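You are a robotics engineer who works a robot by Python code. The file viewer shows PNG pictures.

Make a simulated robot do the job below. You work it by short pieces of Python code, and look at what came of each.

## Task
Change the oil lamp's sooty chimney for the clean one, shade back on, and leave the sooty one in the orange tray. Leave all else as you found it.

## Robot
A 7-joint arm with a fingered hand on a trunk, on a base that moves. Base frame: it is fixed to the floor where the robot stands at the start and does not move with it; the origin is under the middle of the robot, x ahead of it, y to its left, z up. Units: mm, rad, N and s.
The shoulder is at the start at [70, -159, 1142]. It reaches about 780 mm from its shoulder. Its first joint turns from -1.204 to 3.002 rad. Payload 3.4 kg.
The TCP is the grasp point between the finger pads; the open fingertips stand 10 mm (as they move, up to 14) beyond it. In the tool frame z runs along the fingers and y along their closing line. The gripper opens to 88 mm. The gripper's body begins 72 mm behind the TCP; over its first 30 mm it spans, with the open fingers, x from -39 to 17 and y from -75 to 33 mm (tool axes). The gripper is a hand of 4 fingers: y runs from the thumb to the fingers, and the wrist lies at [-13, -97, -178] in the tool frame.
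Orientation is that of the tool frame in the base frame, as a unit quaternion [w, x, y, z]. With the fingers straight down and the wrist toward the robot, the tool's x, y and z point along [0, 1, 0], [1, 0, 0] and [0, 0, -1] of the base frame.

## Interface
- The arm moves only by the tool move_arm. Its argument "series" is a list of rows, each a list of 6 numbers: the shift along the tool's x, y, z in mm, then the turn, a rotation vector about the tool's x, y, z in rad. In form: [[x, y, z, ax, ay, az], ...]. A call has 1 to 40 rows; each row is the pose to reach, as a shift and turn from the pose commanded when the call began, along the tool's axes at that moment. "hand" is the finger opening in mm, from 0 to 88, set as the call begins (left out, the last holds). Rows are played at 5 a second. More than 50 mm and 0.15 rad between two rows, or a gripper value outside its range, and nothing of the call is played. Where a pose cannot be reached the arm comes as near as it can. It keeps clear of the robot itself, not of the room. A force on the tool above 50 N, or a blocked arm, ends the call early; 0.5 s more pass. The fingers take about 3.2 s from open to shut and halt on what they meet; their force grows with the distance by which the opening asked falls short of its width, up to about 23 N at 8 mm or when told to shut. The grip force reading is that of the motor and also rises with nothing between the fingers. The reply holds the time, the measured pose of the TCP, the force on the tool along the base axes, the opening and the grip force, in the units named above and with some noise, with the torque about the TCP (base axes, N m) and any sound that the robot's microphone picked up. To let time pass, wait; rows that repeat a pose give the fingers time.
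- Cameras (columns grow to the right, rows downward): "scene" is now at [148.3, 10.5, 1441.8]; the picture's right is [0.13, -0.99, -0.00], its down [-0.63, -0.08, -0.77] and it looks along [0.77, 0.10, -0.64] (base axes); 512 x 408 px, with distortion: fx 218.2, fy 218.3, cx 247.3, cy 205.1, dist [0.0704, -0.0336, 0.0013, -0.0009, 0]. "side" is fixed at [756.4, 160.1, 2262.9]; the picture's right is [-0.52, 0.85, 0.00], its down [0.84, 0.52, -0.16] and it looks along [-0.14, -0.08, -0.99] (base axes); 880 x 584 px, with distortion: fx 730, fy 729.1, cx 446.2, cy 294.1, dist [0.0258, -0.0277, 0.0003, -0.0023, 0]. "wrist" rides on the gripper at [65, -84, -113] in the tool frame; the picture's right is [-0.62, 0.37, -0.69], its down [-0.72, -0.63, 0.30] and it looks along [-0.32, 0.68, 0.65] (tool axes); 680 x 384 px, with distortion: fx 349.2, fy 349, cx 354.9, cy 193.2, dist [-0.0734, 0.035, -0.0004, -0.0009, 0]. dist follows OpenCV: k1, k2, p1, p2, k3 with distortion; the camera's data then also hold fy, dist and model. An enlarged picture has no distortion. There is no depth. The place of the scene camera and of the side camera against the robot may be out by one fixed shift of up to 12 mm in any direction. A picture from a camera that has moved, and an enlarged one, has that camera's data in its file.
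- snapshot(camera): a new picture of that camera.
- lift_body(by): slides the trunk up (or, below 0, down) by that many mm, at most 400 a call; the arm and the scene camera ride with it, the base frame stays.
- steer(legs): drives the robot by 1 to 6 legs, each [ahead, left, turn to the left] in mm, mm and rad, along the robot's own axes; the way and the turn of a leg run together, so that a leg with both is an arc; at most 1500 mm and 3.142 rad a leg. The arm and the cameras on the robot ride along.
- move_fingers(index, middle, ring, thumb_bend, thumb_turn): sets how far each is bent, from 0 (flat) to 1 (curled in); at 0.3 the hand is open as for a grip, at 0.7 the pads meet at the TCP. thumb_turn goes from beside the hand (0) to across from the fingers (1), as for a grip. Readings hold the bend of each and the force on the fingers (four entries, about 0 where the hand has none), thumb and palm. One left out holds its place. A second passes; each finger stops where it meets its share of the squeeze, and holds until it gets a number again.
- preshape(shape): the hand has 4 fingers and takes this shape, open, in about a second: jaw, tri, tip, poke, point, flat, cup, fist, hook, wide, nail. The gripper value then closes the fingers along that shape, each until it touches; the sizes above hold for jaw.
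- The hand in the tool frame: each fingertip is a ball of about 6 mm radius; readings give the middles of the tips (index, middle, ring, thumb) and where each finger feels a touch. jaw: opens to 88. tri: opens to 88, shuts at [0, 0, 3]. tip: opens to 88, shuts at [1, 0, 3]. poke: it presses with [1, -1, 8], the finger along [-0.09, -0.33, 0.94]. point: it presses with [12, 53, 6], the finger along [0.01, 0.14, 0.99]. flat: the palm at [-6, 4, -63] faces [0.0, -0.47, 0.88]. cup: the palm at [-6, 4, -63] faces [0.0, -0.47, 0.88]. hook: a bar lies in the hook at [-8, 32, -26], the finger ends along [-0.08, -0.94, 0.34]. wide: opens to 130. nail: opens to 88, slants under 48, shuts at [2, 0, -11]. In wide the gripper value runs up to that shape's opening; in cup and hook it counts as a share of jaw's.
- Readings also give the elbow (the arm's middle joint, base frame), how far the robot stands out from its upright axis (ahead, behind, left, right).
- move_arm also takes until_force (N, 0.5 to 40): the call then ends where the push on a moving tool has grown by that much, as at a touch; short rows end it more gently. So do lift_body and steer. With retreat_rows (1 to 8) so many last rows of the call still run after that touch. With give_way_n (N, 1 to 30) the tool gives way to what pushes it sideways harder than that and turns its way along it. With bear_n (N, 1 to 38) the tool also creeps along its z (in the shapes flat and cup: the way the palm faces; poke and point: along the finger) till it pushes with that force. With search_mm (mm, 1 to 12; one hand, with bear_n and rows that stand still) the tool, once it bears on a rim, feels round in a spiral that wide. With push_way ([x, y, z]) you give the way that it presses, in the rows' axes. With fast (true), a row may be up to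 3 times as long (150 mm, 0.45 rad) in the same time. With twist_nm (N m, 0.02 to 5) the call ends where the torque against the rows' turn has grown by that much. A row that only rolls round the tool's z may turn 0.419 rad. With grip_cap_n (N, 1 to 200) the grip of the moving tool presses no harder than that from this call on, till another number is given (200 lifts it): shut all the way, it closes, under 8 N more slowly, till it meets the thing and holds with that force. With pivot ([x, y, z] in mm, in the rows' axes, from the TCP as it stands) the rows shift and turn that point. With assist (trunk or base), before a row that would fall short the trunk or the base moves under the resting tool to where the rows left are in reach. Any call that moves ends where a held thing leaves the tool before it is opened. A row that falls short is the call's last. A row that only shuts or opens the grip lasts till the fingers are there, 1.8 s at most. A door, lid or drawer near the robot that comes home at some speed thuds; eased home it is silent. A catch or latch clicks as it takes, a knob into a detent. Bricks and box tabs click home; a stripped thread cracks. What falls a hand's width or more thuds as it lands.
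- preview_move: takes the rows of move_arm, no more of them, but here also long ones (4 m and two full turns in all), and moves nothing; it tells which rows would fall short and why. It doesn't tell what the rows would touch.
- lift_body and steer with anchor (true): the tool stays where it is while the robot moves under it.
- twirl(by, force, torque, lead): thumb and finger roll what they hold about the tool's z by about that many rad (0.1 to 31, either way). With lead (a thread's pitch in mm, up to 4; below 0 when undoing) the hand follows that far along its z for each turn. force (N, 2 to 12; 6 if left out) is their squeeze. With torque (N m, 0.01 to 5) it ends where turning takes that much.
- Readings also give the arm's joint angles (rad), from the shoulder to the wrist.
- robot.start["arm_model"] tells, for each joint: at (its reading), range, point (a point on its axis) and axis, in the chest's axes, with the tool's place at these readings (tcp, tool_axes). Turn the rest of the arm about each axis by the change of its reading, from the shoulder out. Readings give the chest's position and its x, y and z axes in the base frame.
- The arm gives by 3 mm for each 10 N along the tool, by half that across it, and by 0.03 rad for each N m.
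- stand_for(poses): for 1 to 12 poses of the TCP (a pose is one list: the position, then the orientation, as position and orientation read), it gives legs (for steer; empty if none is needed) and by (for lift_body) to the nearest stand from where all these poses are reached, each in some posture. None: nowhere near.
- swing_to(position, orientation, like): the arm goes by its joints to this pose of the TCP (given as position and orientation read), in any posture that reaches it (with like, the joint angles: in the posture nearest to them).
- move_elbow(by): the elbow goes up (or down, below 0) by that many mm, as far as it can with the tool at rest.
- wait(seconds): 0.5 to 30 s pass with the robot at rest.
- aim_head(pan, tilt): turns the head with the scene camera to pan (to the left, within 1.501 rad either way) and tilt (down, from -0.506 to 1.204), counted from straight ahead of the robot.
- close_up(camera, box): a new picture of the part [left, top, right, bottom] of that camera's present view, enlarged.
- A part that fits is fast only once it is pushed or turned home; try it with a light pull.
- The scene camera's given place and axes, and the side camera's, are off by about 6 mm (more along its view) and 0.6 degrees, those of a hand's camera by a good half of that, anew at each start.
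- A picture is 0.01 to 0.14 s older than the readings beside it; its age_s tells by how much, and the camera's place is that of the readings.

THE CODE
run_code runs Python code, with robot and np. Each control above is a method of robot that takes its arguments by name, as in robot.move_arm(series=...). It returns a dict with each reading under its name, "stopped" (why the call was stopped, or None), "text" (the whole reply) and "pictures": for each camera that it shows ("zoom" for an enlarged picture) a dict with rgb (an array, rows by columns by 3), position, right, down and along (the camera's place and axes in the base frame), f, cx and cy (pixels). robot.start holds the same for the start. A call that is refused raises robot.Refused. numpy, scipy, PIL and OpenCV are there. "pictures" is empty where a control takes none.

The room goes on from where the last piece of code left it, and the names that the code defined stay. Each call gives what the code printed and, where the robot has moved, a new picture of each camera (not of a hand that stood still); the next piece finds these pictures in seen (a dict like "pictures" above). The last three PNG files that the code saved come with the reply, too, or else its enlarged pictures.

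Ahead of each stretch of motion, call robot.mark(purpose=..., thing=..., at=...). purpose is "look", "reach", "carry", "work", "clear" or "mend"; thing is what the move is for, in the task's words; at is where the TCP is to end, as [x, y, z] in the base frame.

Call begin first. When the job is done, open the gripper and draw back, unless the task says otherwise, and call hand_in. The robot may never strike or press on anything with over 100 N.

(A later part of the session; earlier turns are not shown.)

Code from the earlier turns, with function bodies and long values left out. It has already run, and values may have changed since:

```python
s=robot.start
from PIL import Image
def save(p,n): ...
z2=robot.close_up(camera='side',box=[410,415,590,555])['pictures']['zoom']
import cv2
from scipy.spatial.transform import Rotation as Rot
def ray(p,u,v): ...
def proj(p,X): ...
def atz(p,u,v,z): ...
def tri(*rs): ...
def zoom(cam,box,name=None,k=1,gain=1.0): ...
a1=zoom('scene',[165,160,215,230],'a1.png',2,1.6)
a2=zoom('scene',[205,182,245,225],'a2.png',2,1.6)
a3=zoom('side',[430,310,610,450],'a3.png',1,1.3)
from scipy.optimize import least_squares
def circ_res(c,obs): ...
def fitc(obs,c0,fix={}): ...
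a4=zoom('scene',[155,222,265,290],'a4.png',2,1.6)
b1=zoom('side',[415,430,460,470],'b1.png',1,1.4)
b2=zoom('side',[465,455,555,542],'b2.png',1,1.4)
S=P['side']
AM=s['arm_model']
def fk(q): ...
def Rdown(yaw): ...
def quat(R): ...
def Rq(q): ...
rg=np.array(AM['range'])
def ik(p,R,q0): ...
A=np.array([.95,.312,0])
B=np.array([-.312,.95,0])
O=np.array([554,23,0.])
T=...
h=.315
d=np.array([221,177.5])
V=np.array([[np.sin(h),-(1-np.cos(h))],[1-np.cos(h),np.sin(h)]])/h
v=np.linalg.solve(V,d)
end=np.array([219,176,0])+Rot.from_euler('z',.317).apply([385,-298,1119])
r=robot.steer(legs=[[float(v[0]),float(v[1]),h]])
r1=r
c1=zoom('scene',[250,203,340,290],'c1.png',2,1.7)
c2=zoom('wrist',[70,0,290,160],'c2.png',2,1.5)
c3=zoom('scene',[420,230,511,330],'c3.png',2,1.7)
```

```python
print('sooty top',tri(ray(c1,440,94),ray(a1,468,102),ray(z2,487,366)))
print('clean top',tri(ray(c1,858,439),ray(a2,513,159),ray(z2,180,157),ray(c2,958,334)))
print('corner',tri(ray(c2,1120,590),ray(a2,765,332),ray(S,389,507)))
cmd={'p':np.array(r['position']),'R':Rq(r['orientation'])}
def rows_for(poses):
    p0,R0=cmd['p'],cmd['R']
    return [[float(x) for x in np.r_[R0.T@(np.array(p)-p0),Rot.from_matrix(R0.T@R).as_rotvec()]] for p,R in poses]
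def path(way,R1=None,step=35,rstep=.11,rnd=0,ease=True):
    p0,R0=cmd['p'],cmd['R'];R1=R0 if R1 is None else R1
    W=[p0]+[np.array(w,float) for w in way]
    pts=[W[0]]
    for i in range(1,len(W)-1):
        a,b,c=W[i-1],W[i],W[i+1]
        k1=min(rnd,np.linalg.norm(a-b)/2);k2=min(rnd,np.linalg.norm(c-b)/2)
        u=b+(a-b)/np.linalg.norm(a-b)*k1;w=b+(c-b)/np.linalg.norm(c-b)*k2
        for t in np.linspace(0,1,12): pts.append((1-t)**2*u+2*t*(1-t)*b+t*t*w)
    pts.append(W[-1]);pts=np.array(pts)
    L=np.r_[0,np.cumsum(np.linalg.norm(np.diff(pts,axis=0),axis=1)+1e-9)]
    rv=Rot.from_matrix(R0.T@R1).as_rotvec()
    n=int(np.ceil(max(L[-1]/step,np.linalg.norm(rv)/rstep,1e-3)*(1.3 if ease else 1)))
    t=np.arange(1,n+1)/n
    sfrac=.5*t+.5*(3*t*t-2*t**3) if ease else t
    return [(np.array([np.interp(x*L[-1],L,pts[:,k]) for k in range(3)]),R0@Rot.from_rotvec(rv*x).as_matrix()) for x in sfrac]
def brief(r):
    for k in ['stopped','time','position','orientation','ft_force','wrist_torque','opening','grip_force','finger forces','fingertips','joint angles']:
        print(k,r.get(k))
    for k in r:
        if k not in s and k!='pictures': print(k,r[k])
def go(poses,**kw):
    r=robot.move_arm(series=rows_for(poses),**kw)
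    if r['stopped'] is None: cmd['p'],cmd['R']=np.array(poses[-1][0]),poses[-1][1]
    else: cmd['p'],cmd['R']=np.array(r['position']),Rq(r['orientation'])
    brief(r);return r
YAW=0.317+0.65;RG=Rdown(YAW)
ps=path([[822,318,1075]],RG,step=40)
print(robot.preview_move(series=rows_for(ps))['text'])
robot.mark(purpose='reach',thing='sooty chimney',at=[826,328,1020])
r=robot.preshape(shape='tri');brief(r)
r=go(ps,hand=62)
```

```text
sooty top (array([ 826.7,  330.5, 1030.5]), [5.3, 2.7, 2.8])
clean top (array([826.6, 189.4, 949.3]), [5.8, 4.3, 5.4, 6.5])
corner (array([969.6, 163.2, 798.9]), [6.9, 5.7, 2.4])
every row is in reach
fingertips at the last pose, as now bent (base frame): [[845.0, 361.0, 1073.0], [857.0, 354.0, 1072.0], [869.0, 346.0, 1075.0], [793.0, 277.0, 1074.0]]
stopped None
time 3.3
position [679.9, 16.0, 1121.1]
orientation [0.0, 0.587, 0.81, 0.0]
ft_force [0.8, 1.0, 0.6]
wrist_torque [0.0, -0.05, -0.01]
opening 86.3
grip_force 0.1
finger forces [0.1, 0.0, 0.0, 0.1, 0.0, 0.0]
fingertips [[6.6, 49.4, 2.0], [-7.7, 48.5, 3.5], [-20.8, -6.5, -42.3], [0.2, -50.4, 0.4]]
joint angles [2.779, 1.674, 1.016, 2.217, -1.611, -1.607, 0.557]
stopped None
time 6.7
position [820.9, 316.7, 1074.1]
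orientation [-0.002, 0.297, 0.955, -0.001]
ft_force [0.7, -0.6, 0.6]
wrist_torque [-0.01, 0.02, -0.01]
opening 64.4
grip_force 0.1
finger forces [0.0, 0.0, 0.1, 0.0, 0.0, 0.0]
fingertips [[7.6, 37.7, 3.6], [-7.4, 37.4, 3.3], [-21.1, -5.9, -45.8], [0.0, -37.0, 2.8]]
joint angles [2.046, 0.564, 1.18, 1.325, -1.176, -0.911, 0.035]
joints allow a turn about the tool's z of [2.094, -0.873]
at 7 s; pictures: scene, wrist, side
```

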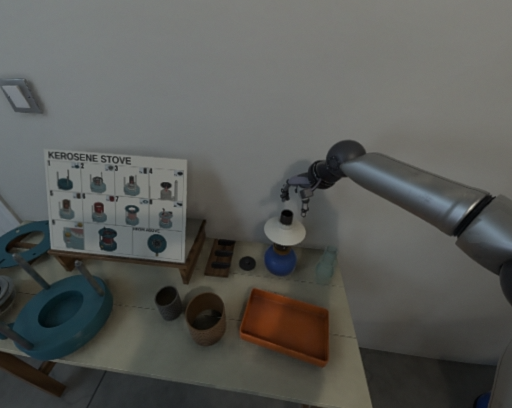

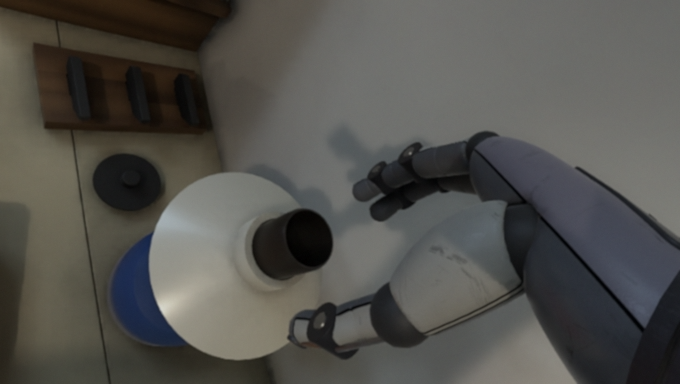

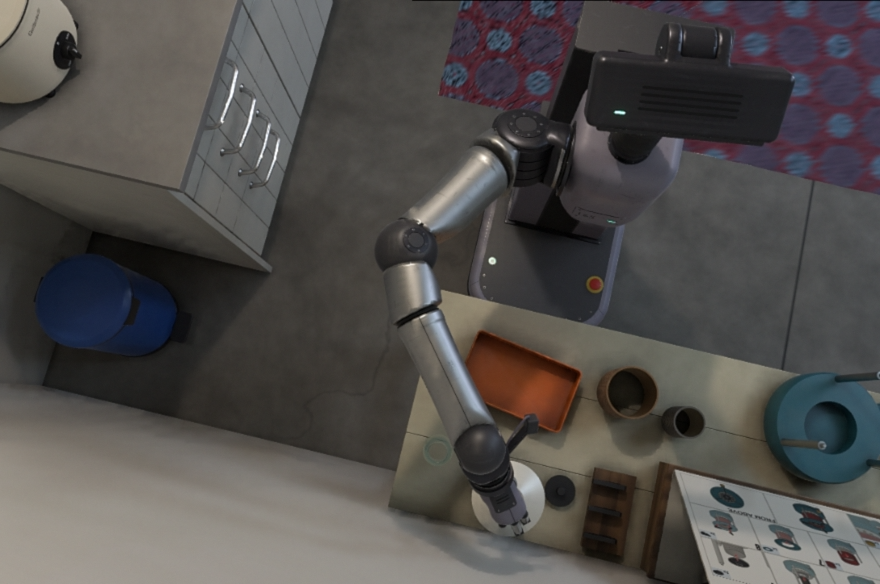

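```python
r2=r;P2=dict(seen)
def tips(r): return np.array(r['position'])+np.array(r['fingertips'])@Rq(r['orientation']).T
def overlay(z,name,pts=[],circles=[],gain=1.5,balls=[]):
    im=np.ascontiguousarray(np.clip(z['rgb']*gain,0,255).astype(np.uint8))
    for X in pts:
        u=proj(z,X)[0];cv2.drawMarker(im,(int(round(u[0])),int(round(u[1]))),(255,0,0),cv2.MARKER_CROSS,10,1)
    for X in balls:
        u=proj(z,X)[0];rr=6*z['f']/((X-z['position'])@z['along'])
        cv2.circle(im,(int(round(u[0])),int(round(u[1]))),int(rr),(255,255,0),1,cv2.LINE_AA)
    for c in circles:
        t=np.linspace(0,2*np.pi,60,endpoint=False)
        U=proj(z,np.stack([c[0]+c[3]*np.cos(t),c[1]+c[3]*np.sin(t),np.full_like(t,c[2])],1))
        for u in U: cv2.circle(im,(int(round(u[0])),int(round(u[1]))),1,(255,0,0),-1)
    Image.fromarray(im).save(name)
d1=zoom('wrist',[100,150,440,370],None,2)
d2=zoom('scene',[262,172,332,240],None,2)
d3=zoom('side',[465,480,555,545],None,1)
for z,n in [(d1,'d1.png'),(d2,'d2.png'),(d3,'d3.png')]:
    overlay(z,n,balls=tips(r),circles=[[826,328,1030,17.4],[825.5,327.7,964.5,62.2]])
print(r['text'])
```

```text
time: 6.7
position: [820.9, 316.7, 1074.1]
orientation: [-0.002, 0.297, 0.955, -0.001]
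ft_force: [0.7, -0.6, 0.6]
wrist_torque: [-0.01, 0.02, -0.01]
opening: 64.4
grip_force: 0.1
shape: tri
bend: [0.41, 0.42, 0.95, 0.41, 0.99]
finger forces: [0.0, 0.0, 0.1, 0.0, 0.0, 0.0]
fingertips: [[7.6, 37.7, 3.6], [-7.4, 37.4, 3.3], [-21.1, -5.9, -45.8], [0.0, -37.0, 2.8]]
joint angles: [2.046, 0.564, 1.18, 1.325, -1.176, -0.911, 0.035]
elbow: [593.9, 0.4, 1248.8]
joints allow a turn about the tool's z of: [2.094, -0.873]
trunk travel left (down, up): [-765.0, 75.0]
robot x, y, heading: [222.2, 178.6, 0.317]
stands out: [669.0, 254.0, 263.0, 362.0]
chest position: [225.1, 177.7, 1143.0]
chest axes: [[0.9504, 0.3112, -0.0009], [-0.3112, 0.9504, 0.0011], [0.0012, -0.0007, 1.0]]
head pan, tilt: [0.131, 0.689]
at 7 s; pictures: d1.png, d2.png, d3.png
```

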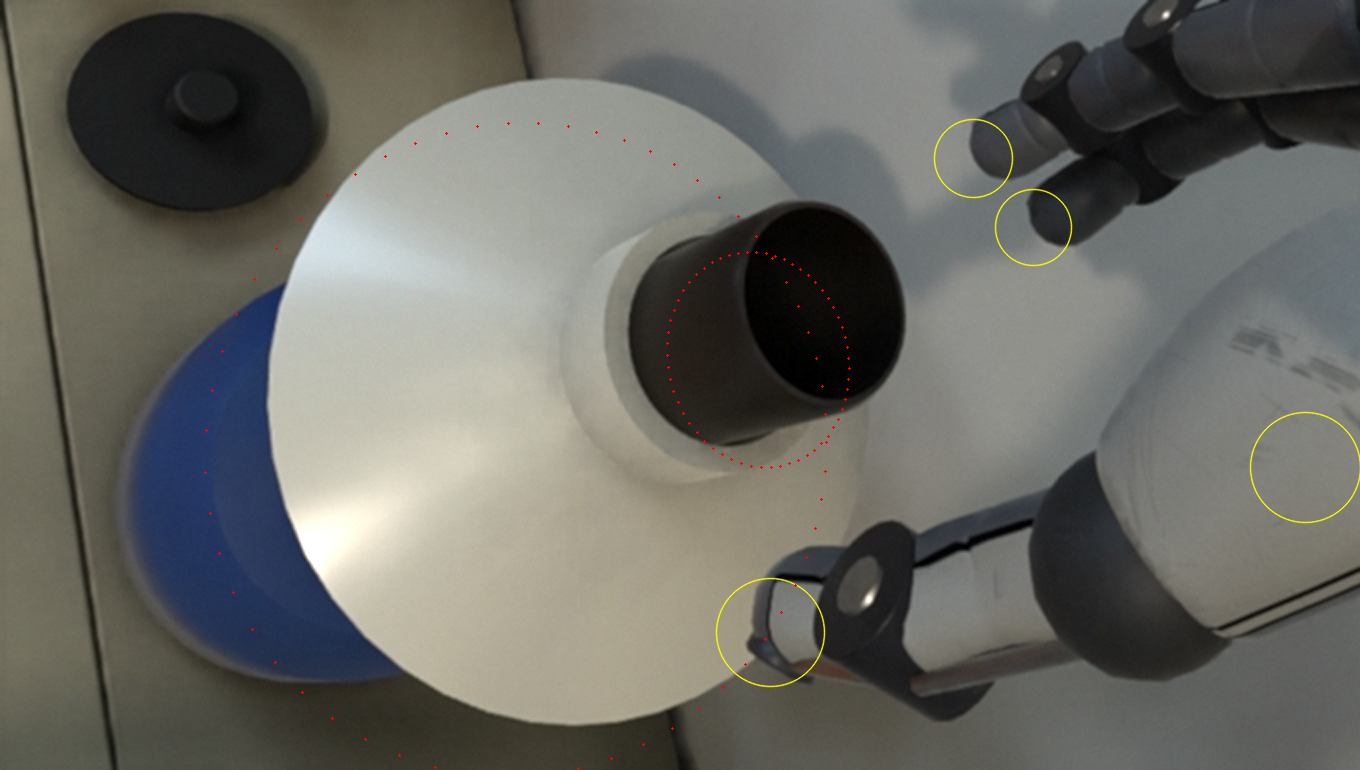

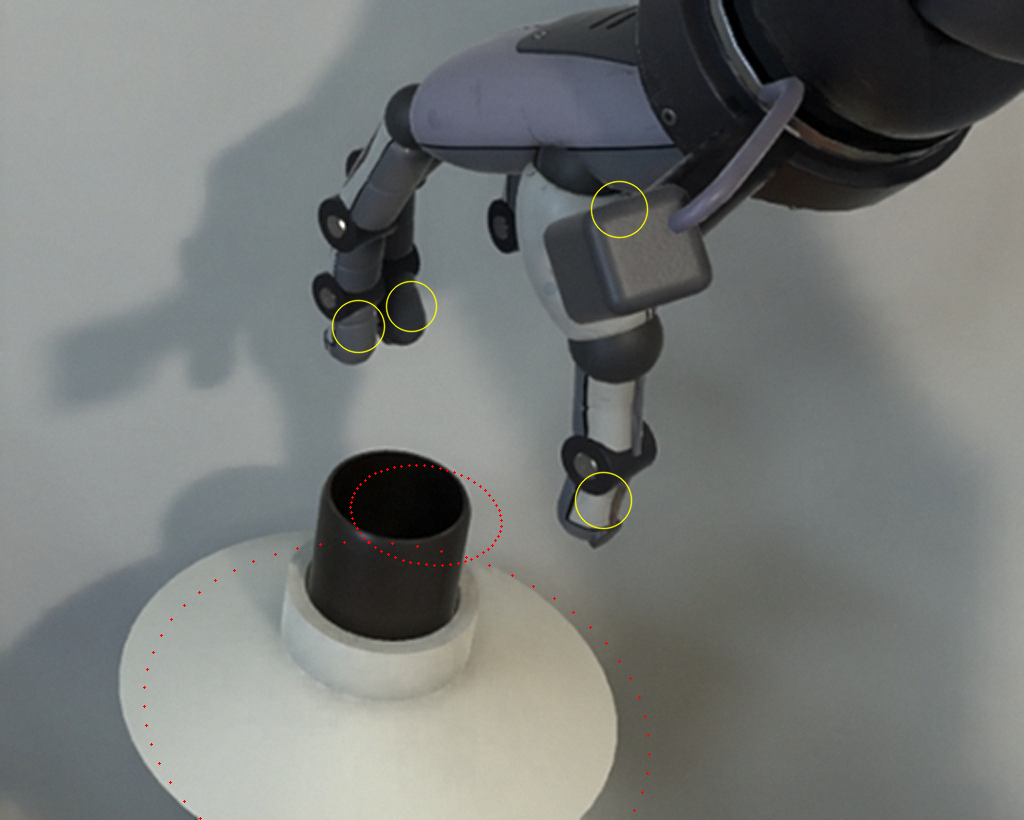

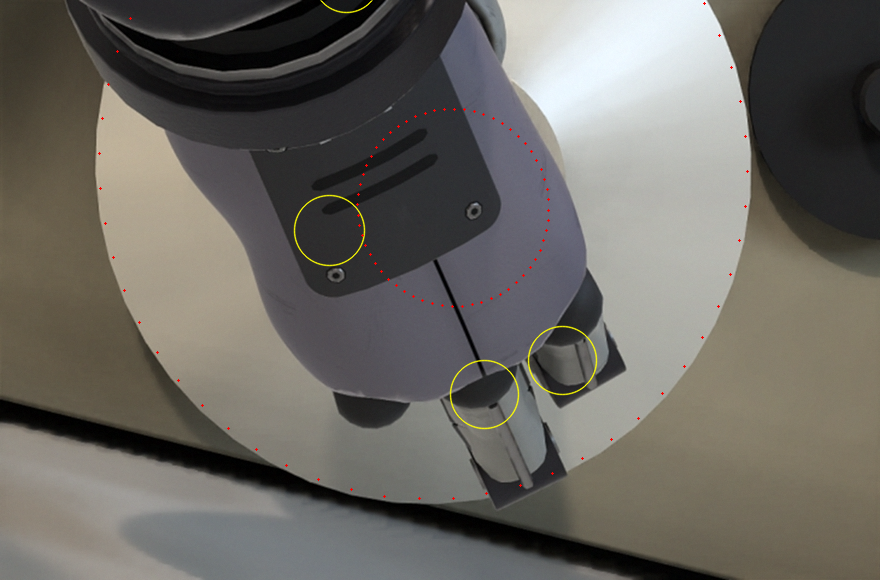

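```python
from scipy.ndimage import map_coordinates,gaussian_filter
def ell_pts(z,pts,n=48,w=6,keep=None,sig=1.5):
    # refine an ellipse through hand-picked points onto the strongest edge nearby
    (cx,cy),(a,b),ang=cv2.fitEllipse(np.array(pts,np.float32));ang=np.radians(ang);a/=2;b/=2
    M=np.array([[np.cos(ang),-np.sin(ang)],[np.sin(ang),np.cos(ang)]])
    im=gaussian_filter(z['rgb'].astype(float),(sig,sig,0));out=[]
    for t in np.linspace(0,2*np.pi,n,endpoint=False):
        p=M@[a*np.cos(t),b*np.sin(t)]+[cx,cy];nn=M@[b*np.cos(t),a*np.sin(t)];nn/=np.linalg.norm(nn)
        if keep and not keep(*p): continue
        ss=np.arange(-w,w+.01,.25);q=p+ss[:,None]*nn
        v=np.stack([map_coordinates(im[...,k],[q[:,1],q[:,0]],order=3,mode='nearest',prefilter=False) for k in range(3)],1)
        g=np.linalg.norm(np.gradient(v,axis=0),axis=1);i=g.argmax()
        if 1<i<len(ss)-2: out.append(tuple(q[i]))
    return out
V={'a1':(a1,'scene',0),'a2':(a2,'scene',0),'a4':(a4,'scene',0),'z2':(z2,'side',1),'a3':(a3,'side',1),'b1':(b1,'side',1),'b2':(b2,'side',1),'S':(S,'side',1),'c1':(c1,'scene',1),'c2':(c2,'wrist',1),'c3':(c3,'scene',1),'d1':(d1,'wrist',1),'d2':(d2,'scene',1)}
CO={
'rim':[('a1',ell_pts(a1,[(309,297),(689,262),(480,386),(600,186),(350,240),(370,366),(640,335)],keep=lambda x,y:y>250 or x<380 or x>580)),
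 ('b2',ell_pts(b2,[(183,290),(672,290),(428,38),(428,543),(255,112),(601,468)],keep=lambda x,y:y<400)),
 ('c1',ell_pts(c1,[(222,240),(614,275),(440,399),(300,138),(560,180),(300,355),(560,367)],keep=lambda x,y:y>200 or x<330 or x>530)),
 ('d1',ell_pts(d1,[(268,385),(560,78),(575,725),(400,665),(283,285),(760,160),(750,665)],keep=lambda x,y:x<740))],
'stop':[('a1',[(412,108),(524,97),(472,76),(466,128)]),('z2',[(442,366),(532,366),(487,321),(487,411)]),('d2',[(327,490),(470,506),(390,450),(403,543)]),('d1',[(738,295),(906,318),(808,201),(833,405),(880,240),(767,375)])],
'neck':[('b2',[(345,303),(534,303),(440,203),(440,402)]),('d1',[(604,325),(625,255),(680,217),(640,425),(720,472),(780,457)]),('d2',[(390,655),(320,631),(460,632),(478,600),(290,575)])],
'ctop':[('a2',[(427,165),(598,155),(515,112),(510,206)]),('b1',[(294,330),(586,330),(440,183),(440,481)]),('c1',[(801,428),(915,452),(847,397),(868,481)]),('c2',[(886,305),(1030,360),(928,264),(985,405)])],
'lid':[('a1',ell_pts(a1,[(172,718),(343,697),(270,650),(245,768),(200,675),(320,738)],keep=lambda x,y:y<715)),('b2',ell_pts(b2,[(671,240),(775,132),(775,346),(700,165),(850,165),(700,313)],keep=lambda x,y:x>690)),('c1',ell_pts(c1,[(145,572),(70,502),(65,638),(10,520),(125,525),(120,620)],keep=lambda x,y:y<575 and x>8)),('d1',ell_pts(d1,[(67,102),(185,13),(195,209),(314,120),(100,42),(280,45)],keep=lambda x,y:x>170 and (y<60 or y>190)))],
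}
C0={'rim':[826,332,964,62],'stop':[826,332,1030,17.4],'neck':[826,332,1002,23.3],'ctop':[825,188,949,17.4],'lid':[769,428,805,29]}
PO={'cornerB':[('c2',(1120,590)),('a2',(765,332)),('S',(389,507))],
'seam2':[('a4',(818,67)),('z2',(49,70)),('c1',(965,781))],
'seam1':[('a4',(879,304)),('a3',(42,206))],
'knob':[('a1',(250,683)),('b2',(780,241)),('c1',(63,549)),('d1',(205,97))]}
P0={'cornerB':[970,163,799],'seam2':[830,116,799],'seam1':[691,71,799],'knob':[769,427,820]}
t2=tips(r2);t1=tips(r1)
KO=[('d1',t2[0],(1005,144),.8),('d1',t2[1],(1062,211),.8),('d1',t2[3],(804,602),1.2),('d2',t2[0],(351,339),.8),('d2',t2[1],(401,321),.8),('d2',t2[3],(587,514),1.2),('c3',t1[0],(256,238),1.5),('c3',t1[1],(327,245),1.5),('c3',t1[3],(575,685),2)]
def corr(p,e,sh=np.zeros(3)):
    M=np.stack([p['right'],p['down'],p['along']],1)
    M2=M@Rot.from_rotvec(np.array(e[3:])/1000).as_matrix()
    q=dict(p);q['position']=p['position']+M@e[:3]+sh;q['right'],q['down'],q['along']=M2.T;return q
def rays(p,pts):
    if 'dist' in p: return np.array([ray(p,*q)[1] for q in pts])
    pts=np.array(pts,float)
    d=np.outer((pts[:,0]-p['cx'])/p['f'],p['right'])+np.outer((pts[:,1]-p['cy'])/p['f'],p['down'])+p['along']
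    return d/np.linalg.norm(d,axis=1)[:,None]
def cres(p,pts,c):
    d=rays(p,pts);o=p['position'];X=o+d*((c[2]-o[2])/d[:,2])[:,None]
    v=X-c[:3];rr=np.linalg.norm(v,axis=1);n=v/rr[:,None];t=np.cross([0,0,1],n)
    m=np.cross(t,d);m/=np.linalg.norm(m,axis=1)[:,None]
    return (rr-c[3])*np.abs((m*n).sum(1))
def pres(p,uv,X):
    d=rays(p,[uv])[0];v=X-p['position'];e=v-d*(v@d);return np.array([e@p['right'],e@p['down']])
def BA(usetips=1.0,verbose=True):
    cn=list(CO);pn=list(PO);cams=['scene','side','wrist']
    x0=np.r_[np.zeros(21),np.concatenate([C0[k] for k in cn]),np.concatenate([P0[k] for k in pn]),np.zeros(3*len(V))]
    def un(x):
        E={c:x[6*i:6*i+6] for i,c in enumerate(cams)};k=21
        Cc={n:x[k+4*i:k+4*i+4] for i,n in enumerate(cn)};k+=4*len(cn)
        Pp={n:x[k+3*i:k+3*i+3] for i,n in enumerate(pn)};k+=3*len(pn)
        J={n:x[k+3*i:k+3*i+3] for i,n in enumerate(V)}
        return E,Cc,Pp,J
    def f(x,show=False):
        E,Cc,Pp,J=un(x)
        W={n:corr(p,E[c],J[n]+(x[18:21] if st==0 else 0)) for n,(p,c,st) in V.items()}
        R=[E['scene']/[6,6,8,7,7,7],E['side']/[6,6,8,7,7,7],E['wrist']/[2.5,2.5,3.5,4,4,4],x[18:21]/[1.5,1.5,.5]]+[J[n]/(.1 if V[n][1]=='side' else .5) for n in V]
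        for n in cn:
            for v,pts in CO[n]:
                e=cres(W[v],pts,Cc[n]);R.append(e/.4/max(1,np.sqrt(len(pts)/10)))
                if show: print(n,v,len(pts),np.sqrt(np.mean(e**2)).round(2),end='; ')
        for n in pn:
            for v,uv in PO[n]:
                e=pres(W[v],uv,Pp[n]);R.append(e/(2 if v=='S' else .8))
                if show: print(n,v,e.round(1),end='; ')
        for v,X,uv,sg in KO:
            e=pres(W[v],uv,X);R.append(e/sg*usetips)
            if show: print('tip',v,e.round(1),end='; ')
        return np.concatenate(R)
    o=least_squares(f,x0,loss='soft_l1',f_scale=2)
    if verbose: f(o.x,True);print()
    E,Cc,Pp,J=un(o.x)
    sd=np.sqrt(np.diag(np.linalg.inv(o.jac.T@o.jac)));_,Cs,_,_=un(sd)
    for D in (E,Cc,Pp):
        for k,v in D.items(): print(k,v.round(1),Cs[k].round(1) if k in Cs else '')
    return E,Cc,Pp
np.set_printoptions(suppress=True,linewidth=150)
E,Cc,Pp=BA();print('--- no tips');_=BA(0.01,False)
```

```text
rim a1 40 0.15; rim b2 31 0.05; rim c1 40 0.1; rim d1 33 0.09; stop a1 4 0.34; stop z2 4 0.34; stop d2 4 0.22; stop d1 6 0.27; neck b2 4 0.55; neck d1 6 0.26; neck d2 5 0.41; ctop a2 4 0.33; ctop b1 4 0.45; ctop c1 4 0.59; ctop c2 4 0.19; lid a1 25 0.25; lid b2 38 0.13; lid c1 19 0.1; lid d1 15 0.16; cornerB c2 [0.2 0.4]; cornerB a2 [-0.8 -0. ]; cornerB S [-2.1 -1. ]; seam2 a4 [ 0.4 -0.2]; seam2 z2 [0.2 0.2]; seam2 c1 [-0.1  0.2]; seam1 a4 [-0.1  0. ]; seam1 a3 [-0.1 -0. ]; knob a1 [-0.1 -0.1]; knob b2 [ 0.  -0.1]; knob c1 [-0.1  0.1]; knob d1 [0.2 0.1]; tip d1 [-0.2 -0.5]; tip d1 [ 0.2 -0.1]; tip d1 [1.  0.8]; tip d2 [-0.1  0.6]; tip d2 [0.3 0.3]; tip d2 [ 0.3 -0.6]; tip c3 [0.1 0.9]; tip c3 [-1.  0.]; tip c3 [0.  0.1]; 
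scene [ -1.9   2.4 -13.3   8.1   2.3  -4.8] 
side [-0.8  5.  -2.7 -1.1  3.  -2.1] 
wrist [-4.6  2.3 -0.1 -0.7  0.6  0.7] 
rim [829.2 334.3 967.5  62.9] [1.6 0.6 1.8 0.2]
stop [ 829.7  334.  1034.3   17.2] [1.6 0.6 1.6 0.1]
neck [ 828.8  333.9 1005.4   23.4] [1.6 0.6 1.7 0.2]
ctop [829.  191.  949.4  17.3] [1.8 0.6 1.9 0.1]
lid [773.  433.6 809.1  30.2] [1.6 0.9 2.4 0.2]
cornerB [973.5 166.1 796.8] 
seam2 [834.9 120.5 799.2] 
seam1 [695.7  75.  799.1] 
knob [772.6 433.2 820.6] 
--- no tips
scene [ -2.   -0.6 -15.2   7.8   1.6  -5.6] 
side [-0.6  4.7 -6.5 -1.6  2.8 -3.3] 
wrist [-2.3  0.8 -1.4  0.   0.5  0.1] 
rim [829.8 335.1 970.4  63. ] [2.4 1.7 3.3 0.3]
stop [ 830.2  334.8 1037.3   17.2] [2.4 1.8 3.2 0.1]
neck [ 829.4  334.7 1008.4   23.4] [2.4 1.8 3.3 0.2]
ctop [829.8 191.7 952.3  17.3] [2.6 1.8 3.4 0.2]
lid [773.5 434.5 811.8  30.2] [2.4 1.8 3.8 0.2]
cornerB [974.6 166.9 799.5] 
seam2 [835.8 121.2 802. ] 
seam1 [696.6  75.5 801.7] 
knob [773.1 434.1 823.3]
at 7 s; pictures: none, as the robot has not moved
```

```python
def sync(r): cmd['p']=np.array(r['position'],float);cmd['R']=Rq(r['orientation'])
sync(r)
robot.mark(purpose='reach',thing='sooty chimney',at=[829.7,334,1022])
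r=go(path([[829.7,334,1052],[829.7,334,1022]],RG,step=16,rnd=12),hand=56)
def look(r,circles,wb=[100,150,440,370],sb=[255,185,335,265],pre='e'):
    zw=zoom('wrist',wb,None,2);zs=zoom('scene',sb,None,2)
    overlay(corr(zw,E['wrist']),pre+'w.png',balls=tips(r)[[0,1,3]],circles=circles)
    overlay(corr(zs,E['scene']),pre+'s.png',balls=tips(r)[[0,1,3]],circles=circles,gain=1.7)
    return zw,zs
r3=r;e1,e2=look(r,[Cc['stop'],Cc['rim']],wb=[120,160,460,383])
```

```text
stopped None
time 8.1
position [830.8, 335.0, 1023.5]
orientation [0.0, 0.297, 0.955, 0.002]
ft_force [-0.4, 0.1, 0.7]
wrist_torque [-0.02, -0.03, -0.01]
opening 57.8
grip_force 0.1
finger forces [0.0, 0.0, 0.0, 0.0, 0.1, 0.0]
fingertips [[7.3, 34.1, 3.4], [-7.1, 33.6, 4.9], [-21.1, -5.9, -45.8], [-0.3, -35.3, 3.6]]
joint angles [1.96, 0.508, 1.129, 1.293, -1.203, -0.791, 0.044]
joints allow a turn about the tool's z of [2.094, -0.873]
at 8 s; pictures: scene, wrist, side, ew.png, es.png
```

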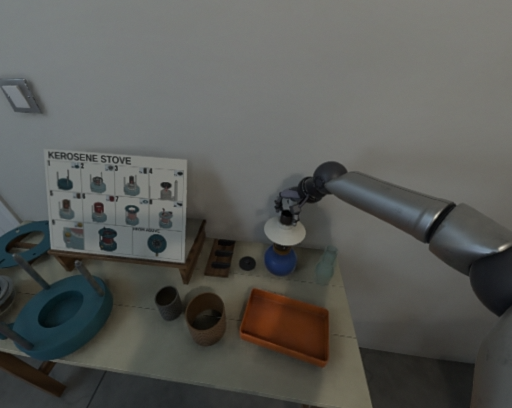

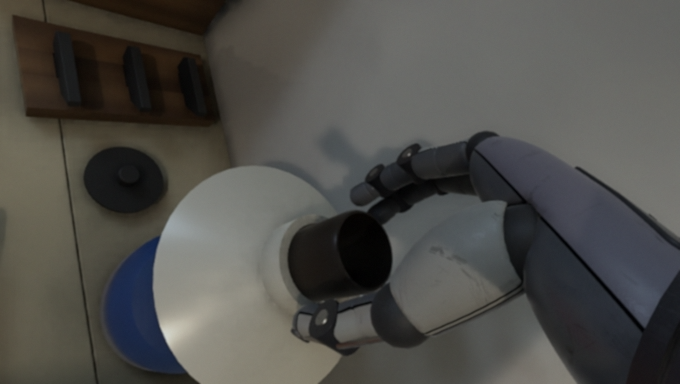

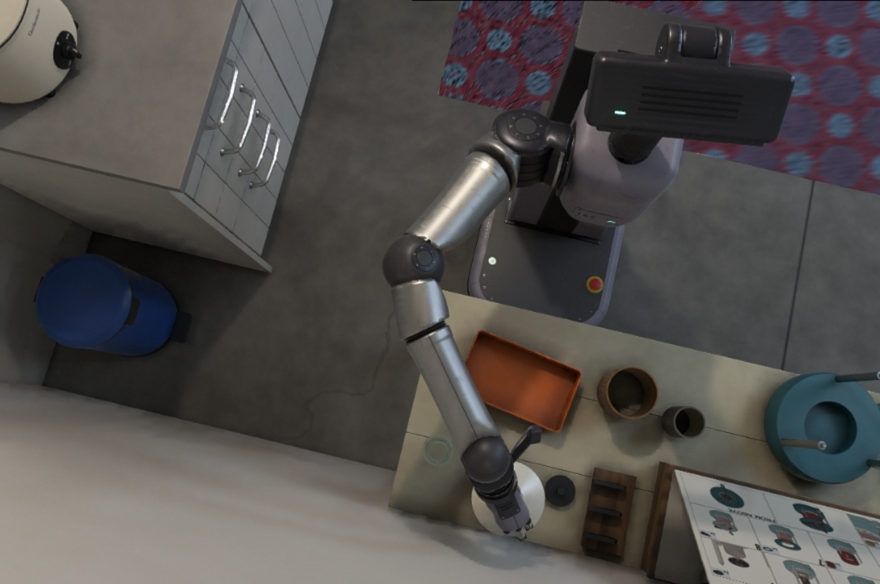

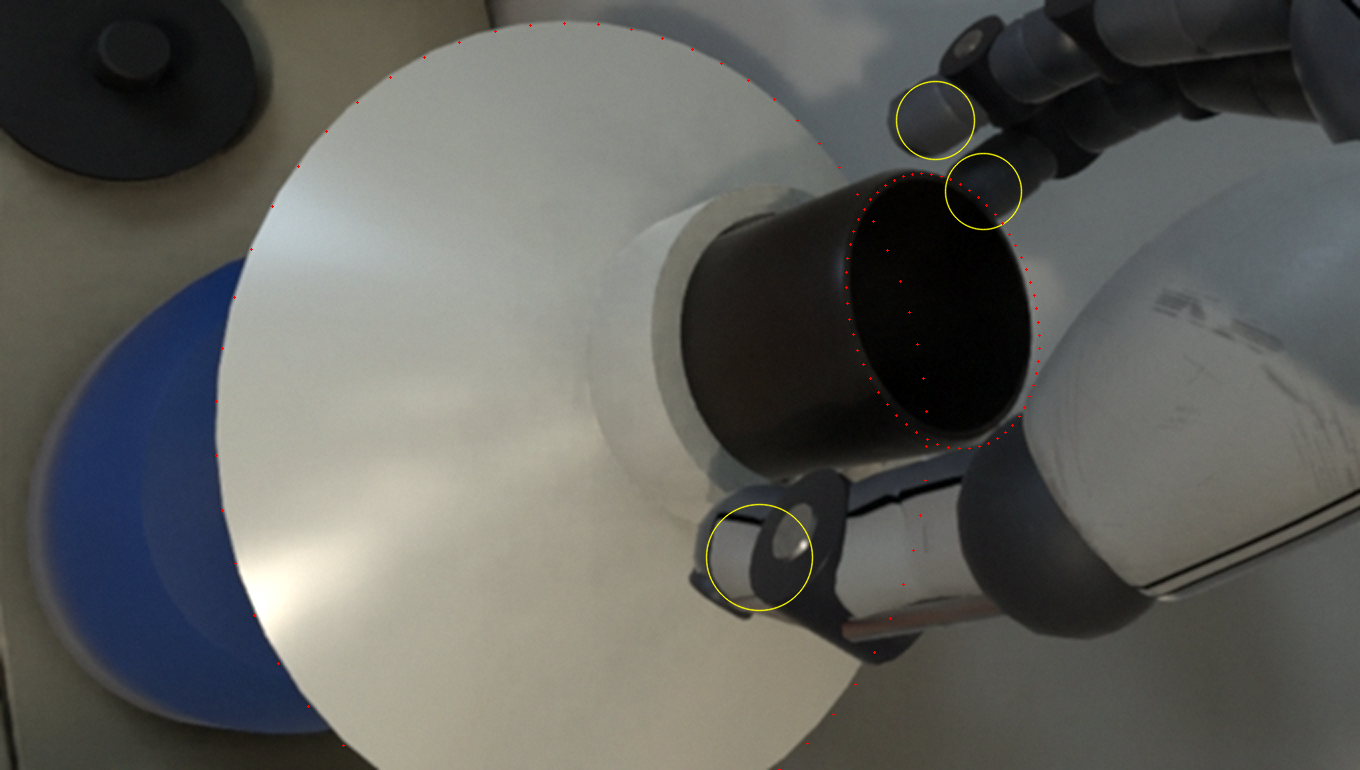

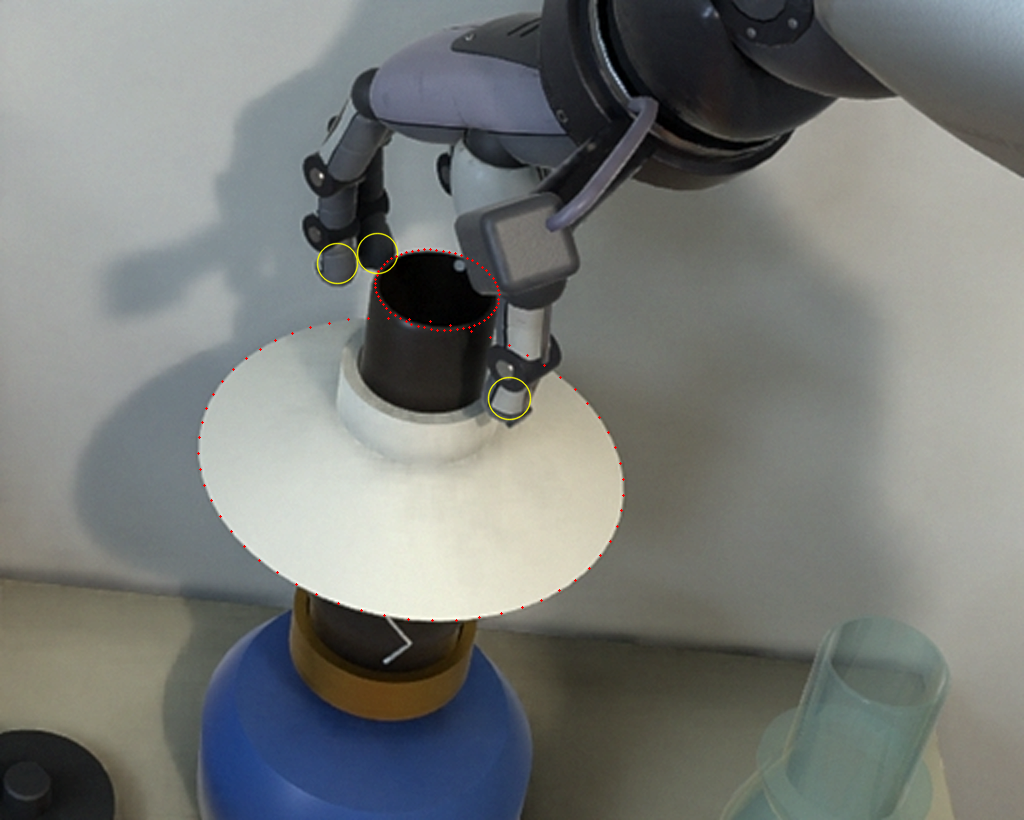

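```python
sync(r)
robot.mark(purpose='reach',thing='sooty chimney',at=[829.7,334.2,1021.5])
g=np.array([829.7,334.2,1021.5])
r=go([(g,RG)]*5,hand=0,grip_cap_n=12)
print(r['text'])
r4=r;f1,f2=look(r,[Cc['stop'],Cc['rim']],wb=[120,160,460,383])
```

```text
stopped None
time 9.6
position [829.7, 335.0, 1020.8]
orientation [0.0, 0.297, 0.955, 0.001]
ft_force [-0.2, 0.6, 0.1]
wrist_torque [-0.03, 0.05, -0.04]
opening 28.5
grip_force 11.7
finger forces [2.8, 3.5, 0.0, 0.0, 6.3, 0.1]
fingertips [[8.3, 18.2, 3.1], [-6.9, 17.9, 2.5], [-20.3, -6.0, -48.0], [0.2, -24.4, 2.2]]
joint angles [1.948, 0.517, 1.147, 1.302, -1.227, -0.799, 0.054]
mean force [0.21, 0.33, 0.07]
touch [[6.8, 13.8, 3.4], [-5.3, 13.8, 3.4], None, [1.5, -20.9, 1.7]]
joints allow a turn about the tool's z of [2.094, -0.873]
time: 9.6
position: [829.7, 335.0, 1020.8]
orientation: [0.0, 0.297, 0.955, 0.001]
ft_force: [-0.2, 0.6, 0.1]
mean force: [0.21, 0.33, 0.07]
wrist_torque: [-0.03, 0.05, -0.04]
opening: 28.5
grip_force: 11.7
shape: tri
bend: [0.59, 0.59, 0.96, 0.55, 1.0]
finger forces: [2.8, 3.5, 0.0, 0.0, 6.3, 0.1]
fingertips: [[8.3, 18.2, 3.1], [-6.9, 17.9, 2.5], [-20.3, -6.0, -48.0], [0.2, -24.4, 2.2]]
touch: [[6.8, 13.8, 3.4], [-5.3, 13.8, 3.4], -, [1.5, -20.9, 1.7]]
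joint angles: [1.948, 0.517, 1.147, 1.302, -1.227, -0.799, 0.054]
elbow: [606.0, 15.7, 1224.4]
joints allow a turn about the tool's z of: [2.094, -0.873]
trunk travel left (down, up): [-765.0, 75.0]
robot x, y, heading: [222.2, 178.6, 0.317]
stands out: [673.0, 254.0, 263.0, 351.0]
chest position: [224.1, 179.2, 1143.4]
chest axes: [[0.9504, 0.3111, -0.0012], [-0.3111, 0.9504, 0.001], [0.0015, -0.0006, 1.0]]
head pan, tilt: [0.131, 0.689]
at 10 s; pictures: scene, wrist, side, ew.png, es.png
```

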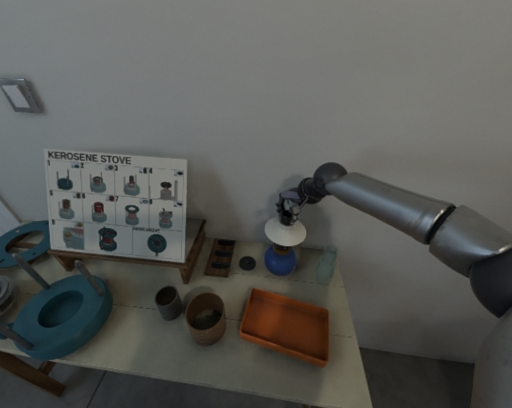

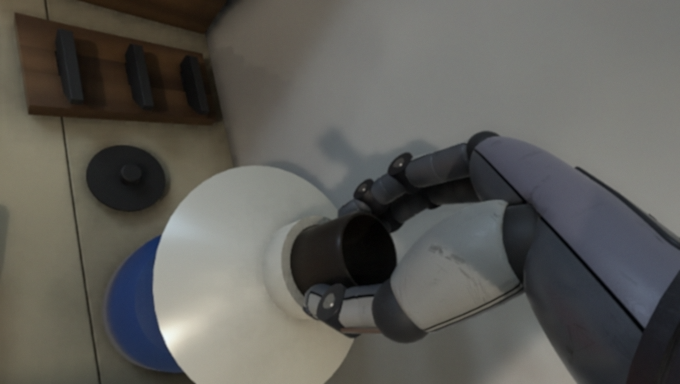

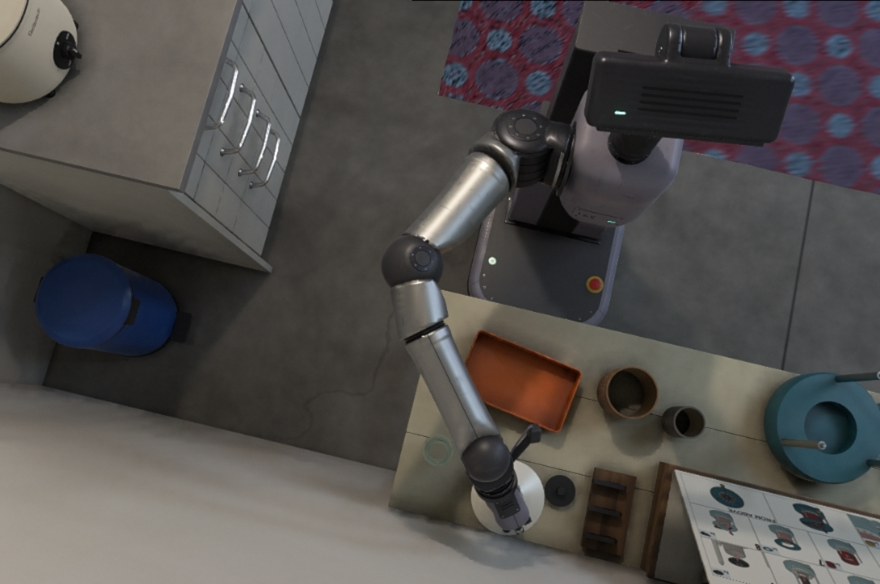

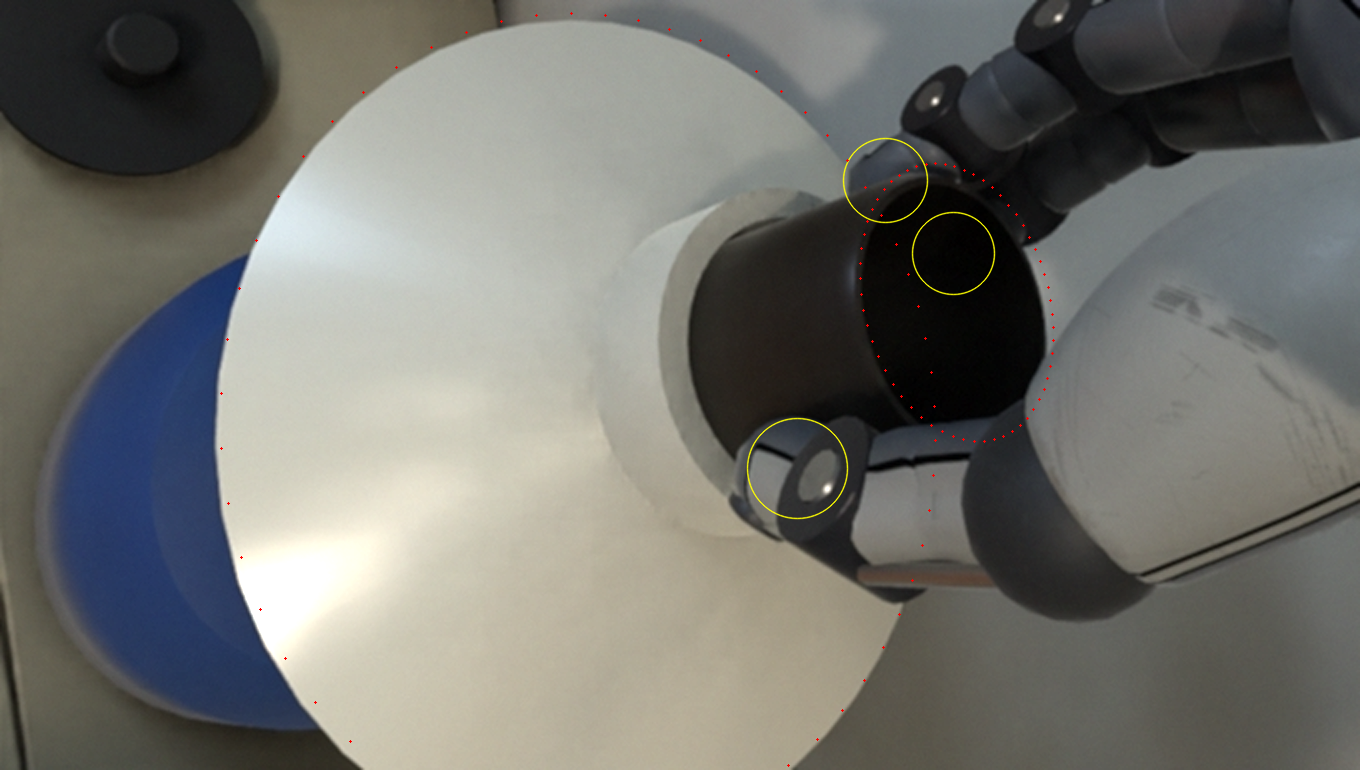

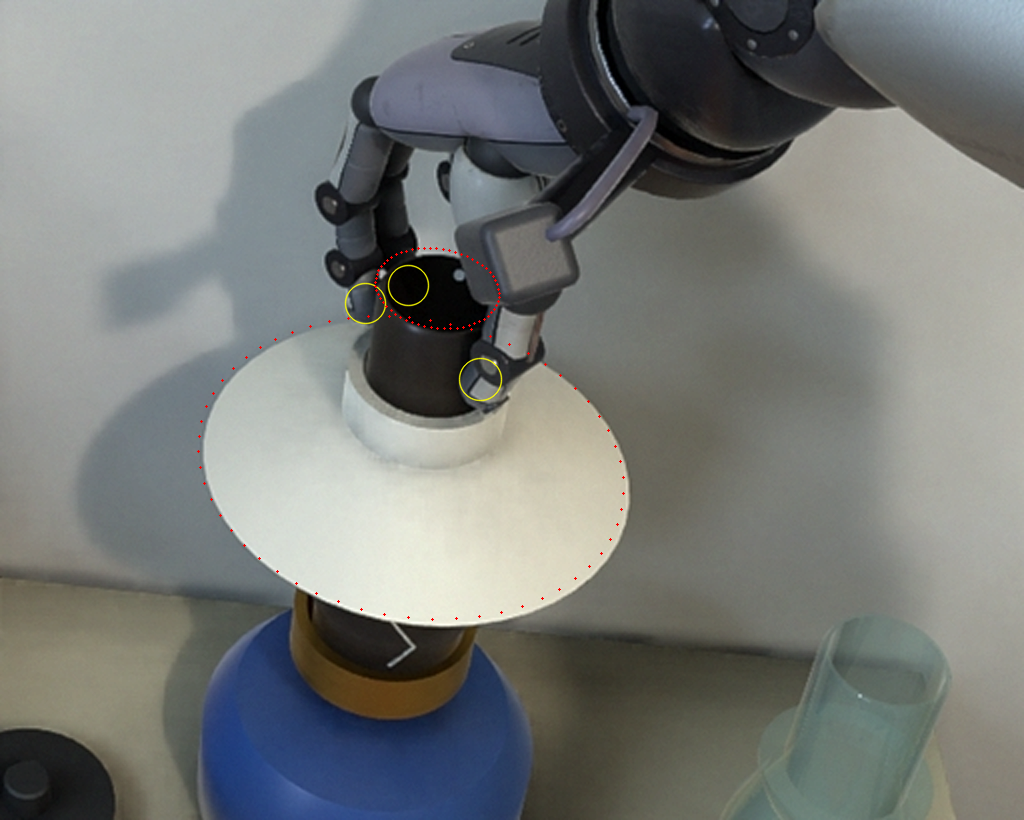

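```python
robot.mark(purpose='carry',thing='sooty chimney',at=[829.9,334.6,1082])
r=go(path([[829.9,334.6,1082]],RG,step=12),until_force=7)
r5=r;g1,g2=look(r,[],wb=[90,150,450,383],sb=[245,185,335,280])
```

```text
stopped None
time 12.5
position [829.7, 335.5, 1081.8]
orientation [0.002, 0.296, 0.955, -0.001]
ft_force [0.4, 0.0, -1.4]
wrist_torque [0.0, 0.0, -0.02]
opening 25.6
grip_force 12.3
finger forces [6.3, 4.6, 0.0, 0.0, 11.0, 0.1]
fingertips [[8.5, 17.7, 3.4], [-8.2, 16.3, 3.8], [-21.0, -4.0, -54.7], [0.3, -22.6, 2.4]]
joint angles [2.037, 0.485, 1.18, 1.225, -1.145, -0.922, 0.007]
touch [[7.4, 13.5, 5.0], [-5.3, 12.6, 3.5], None, [0.6, -20.2, 2.6]]
joints allow a turn about the tool's z of [1.92, -0.873]
at 12 s; pictures: scene, wrist, side, ew.png, es.png
```

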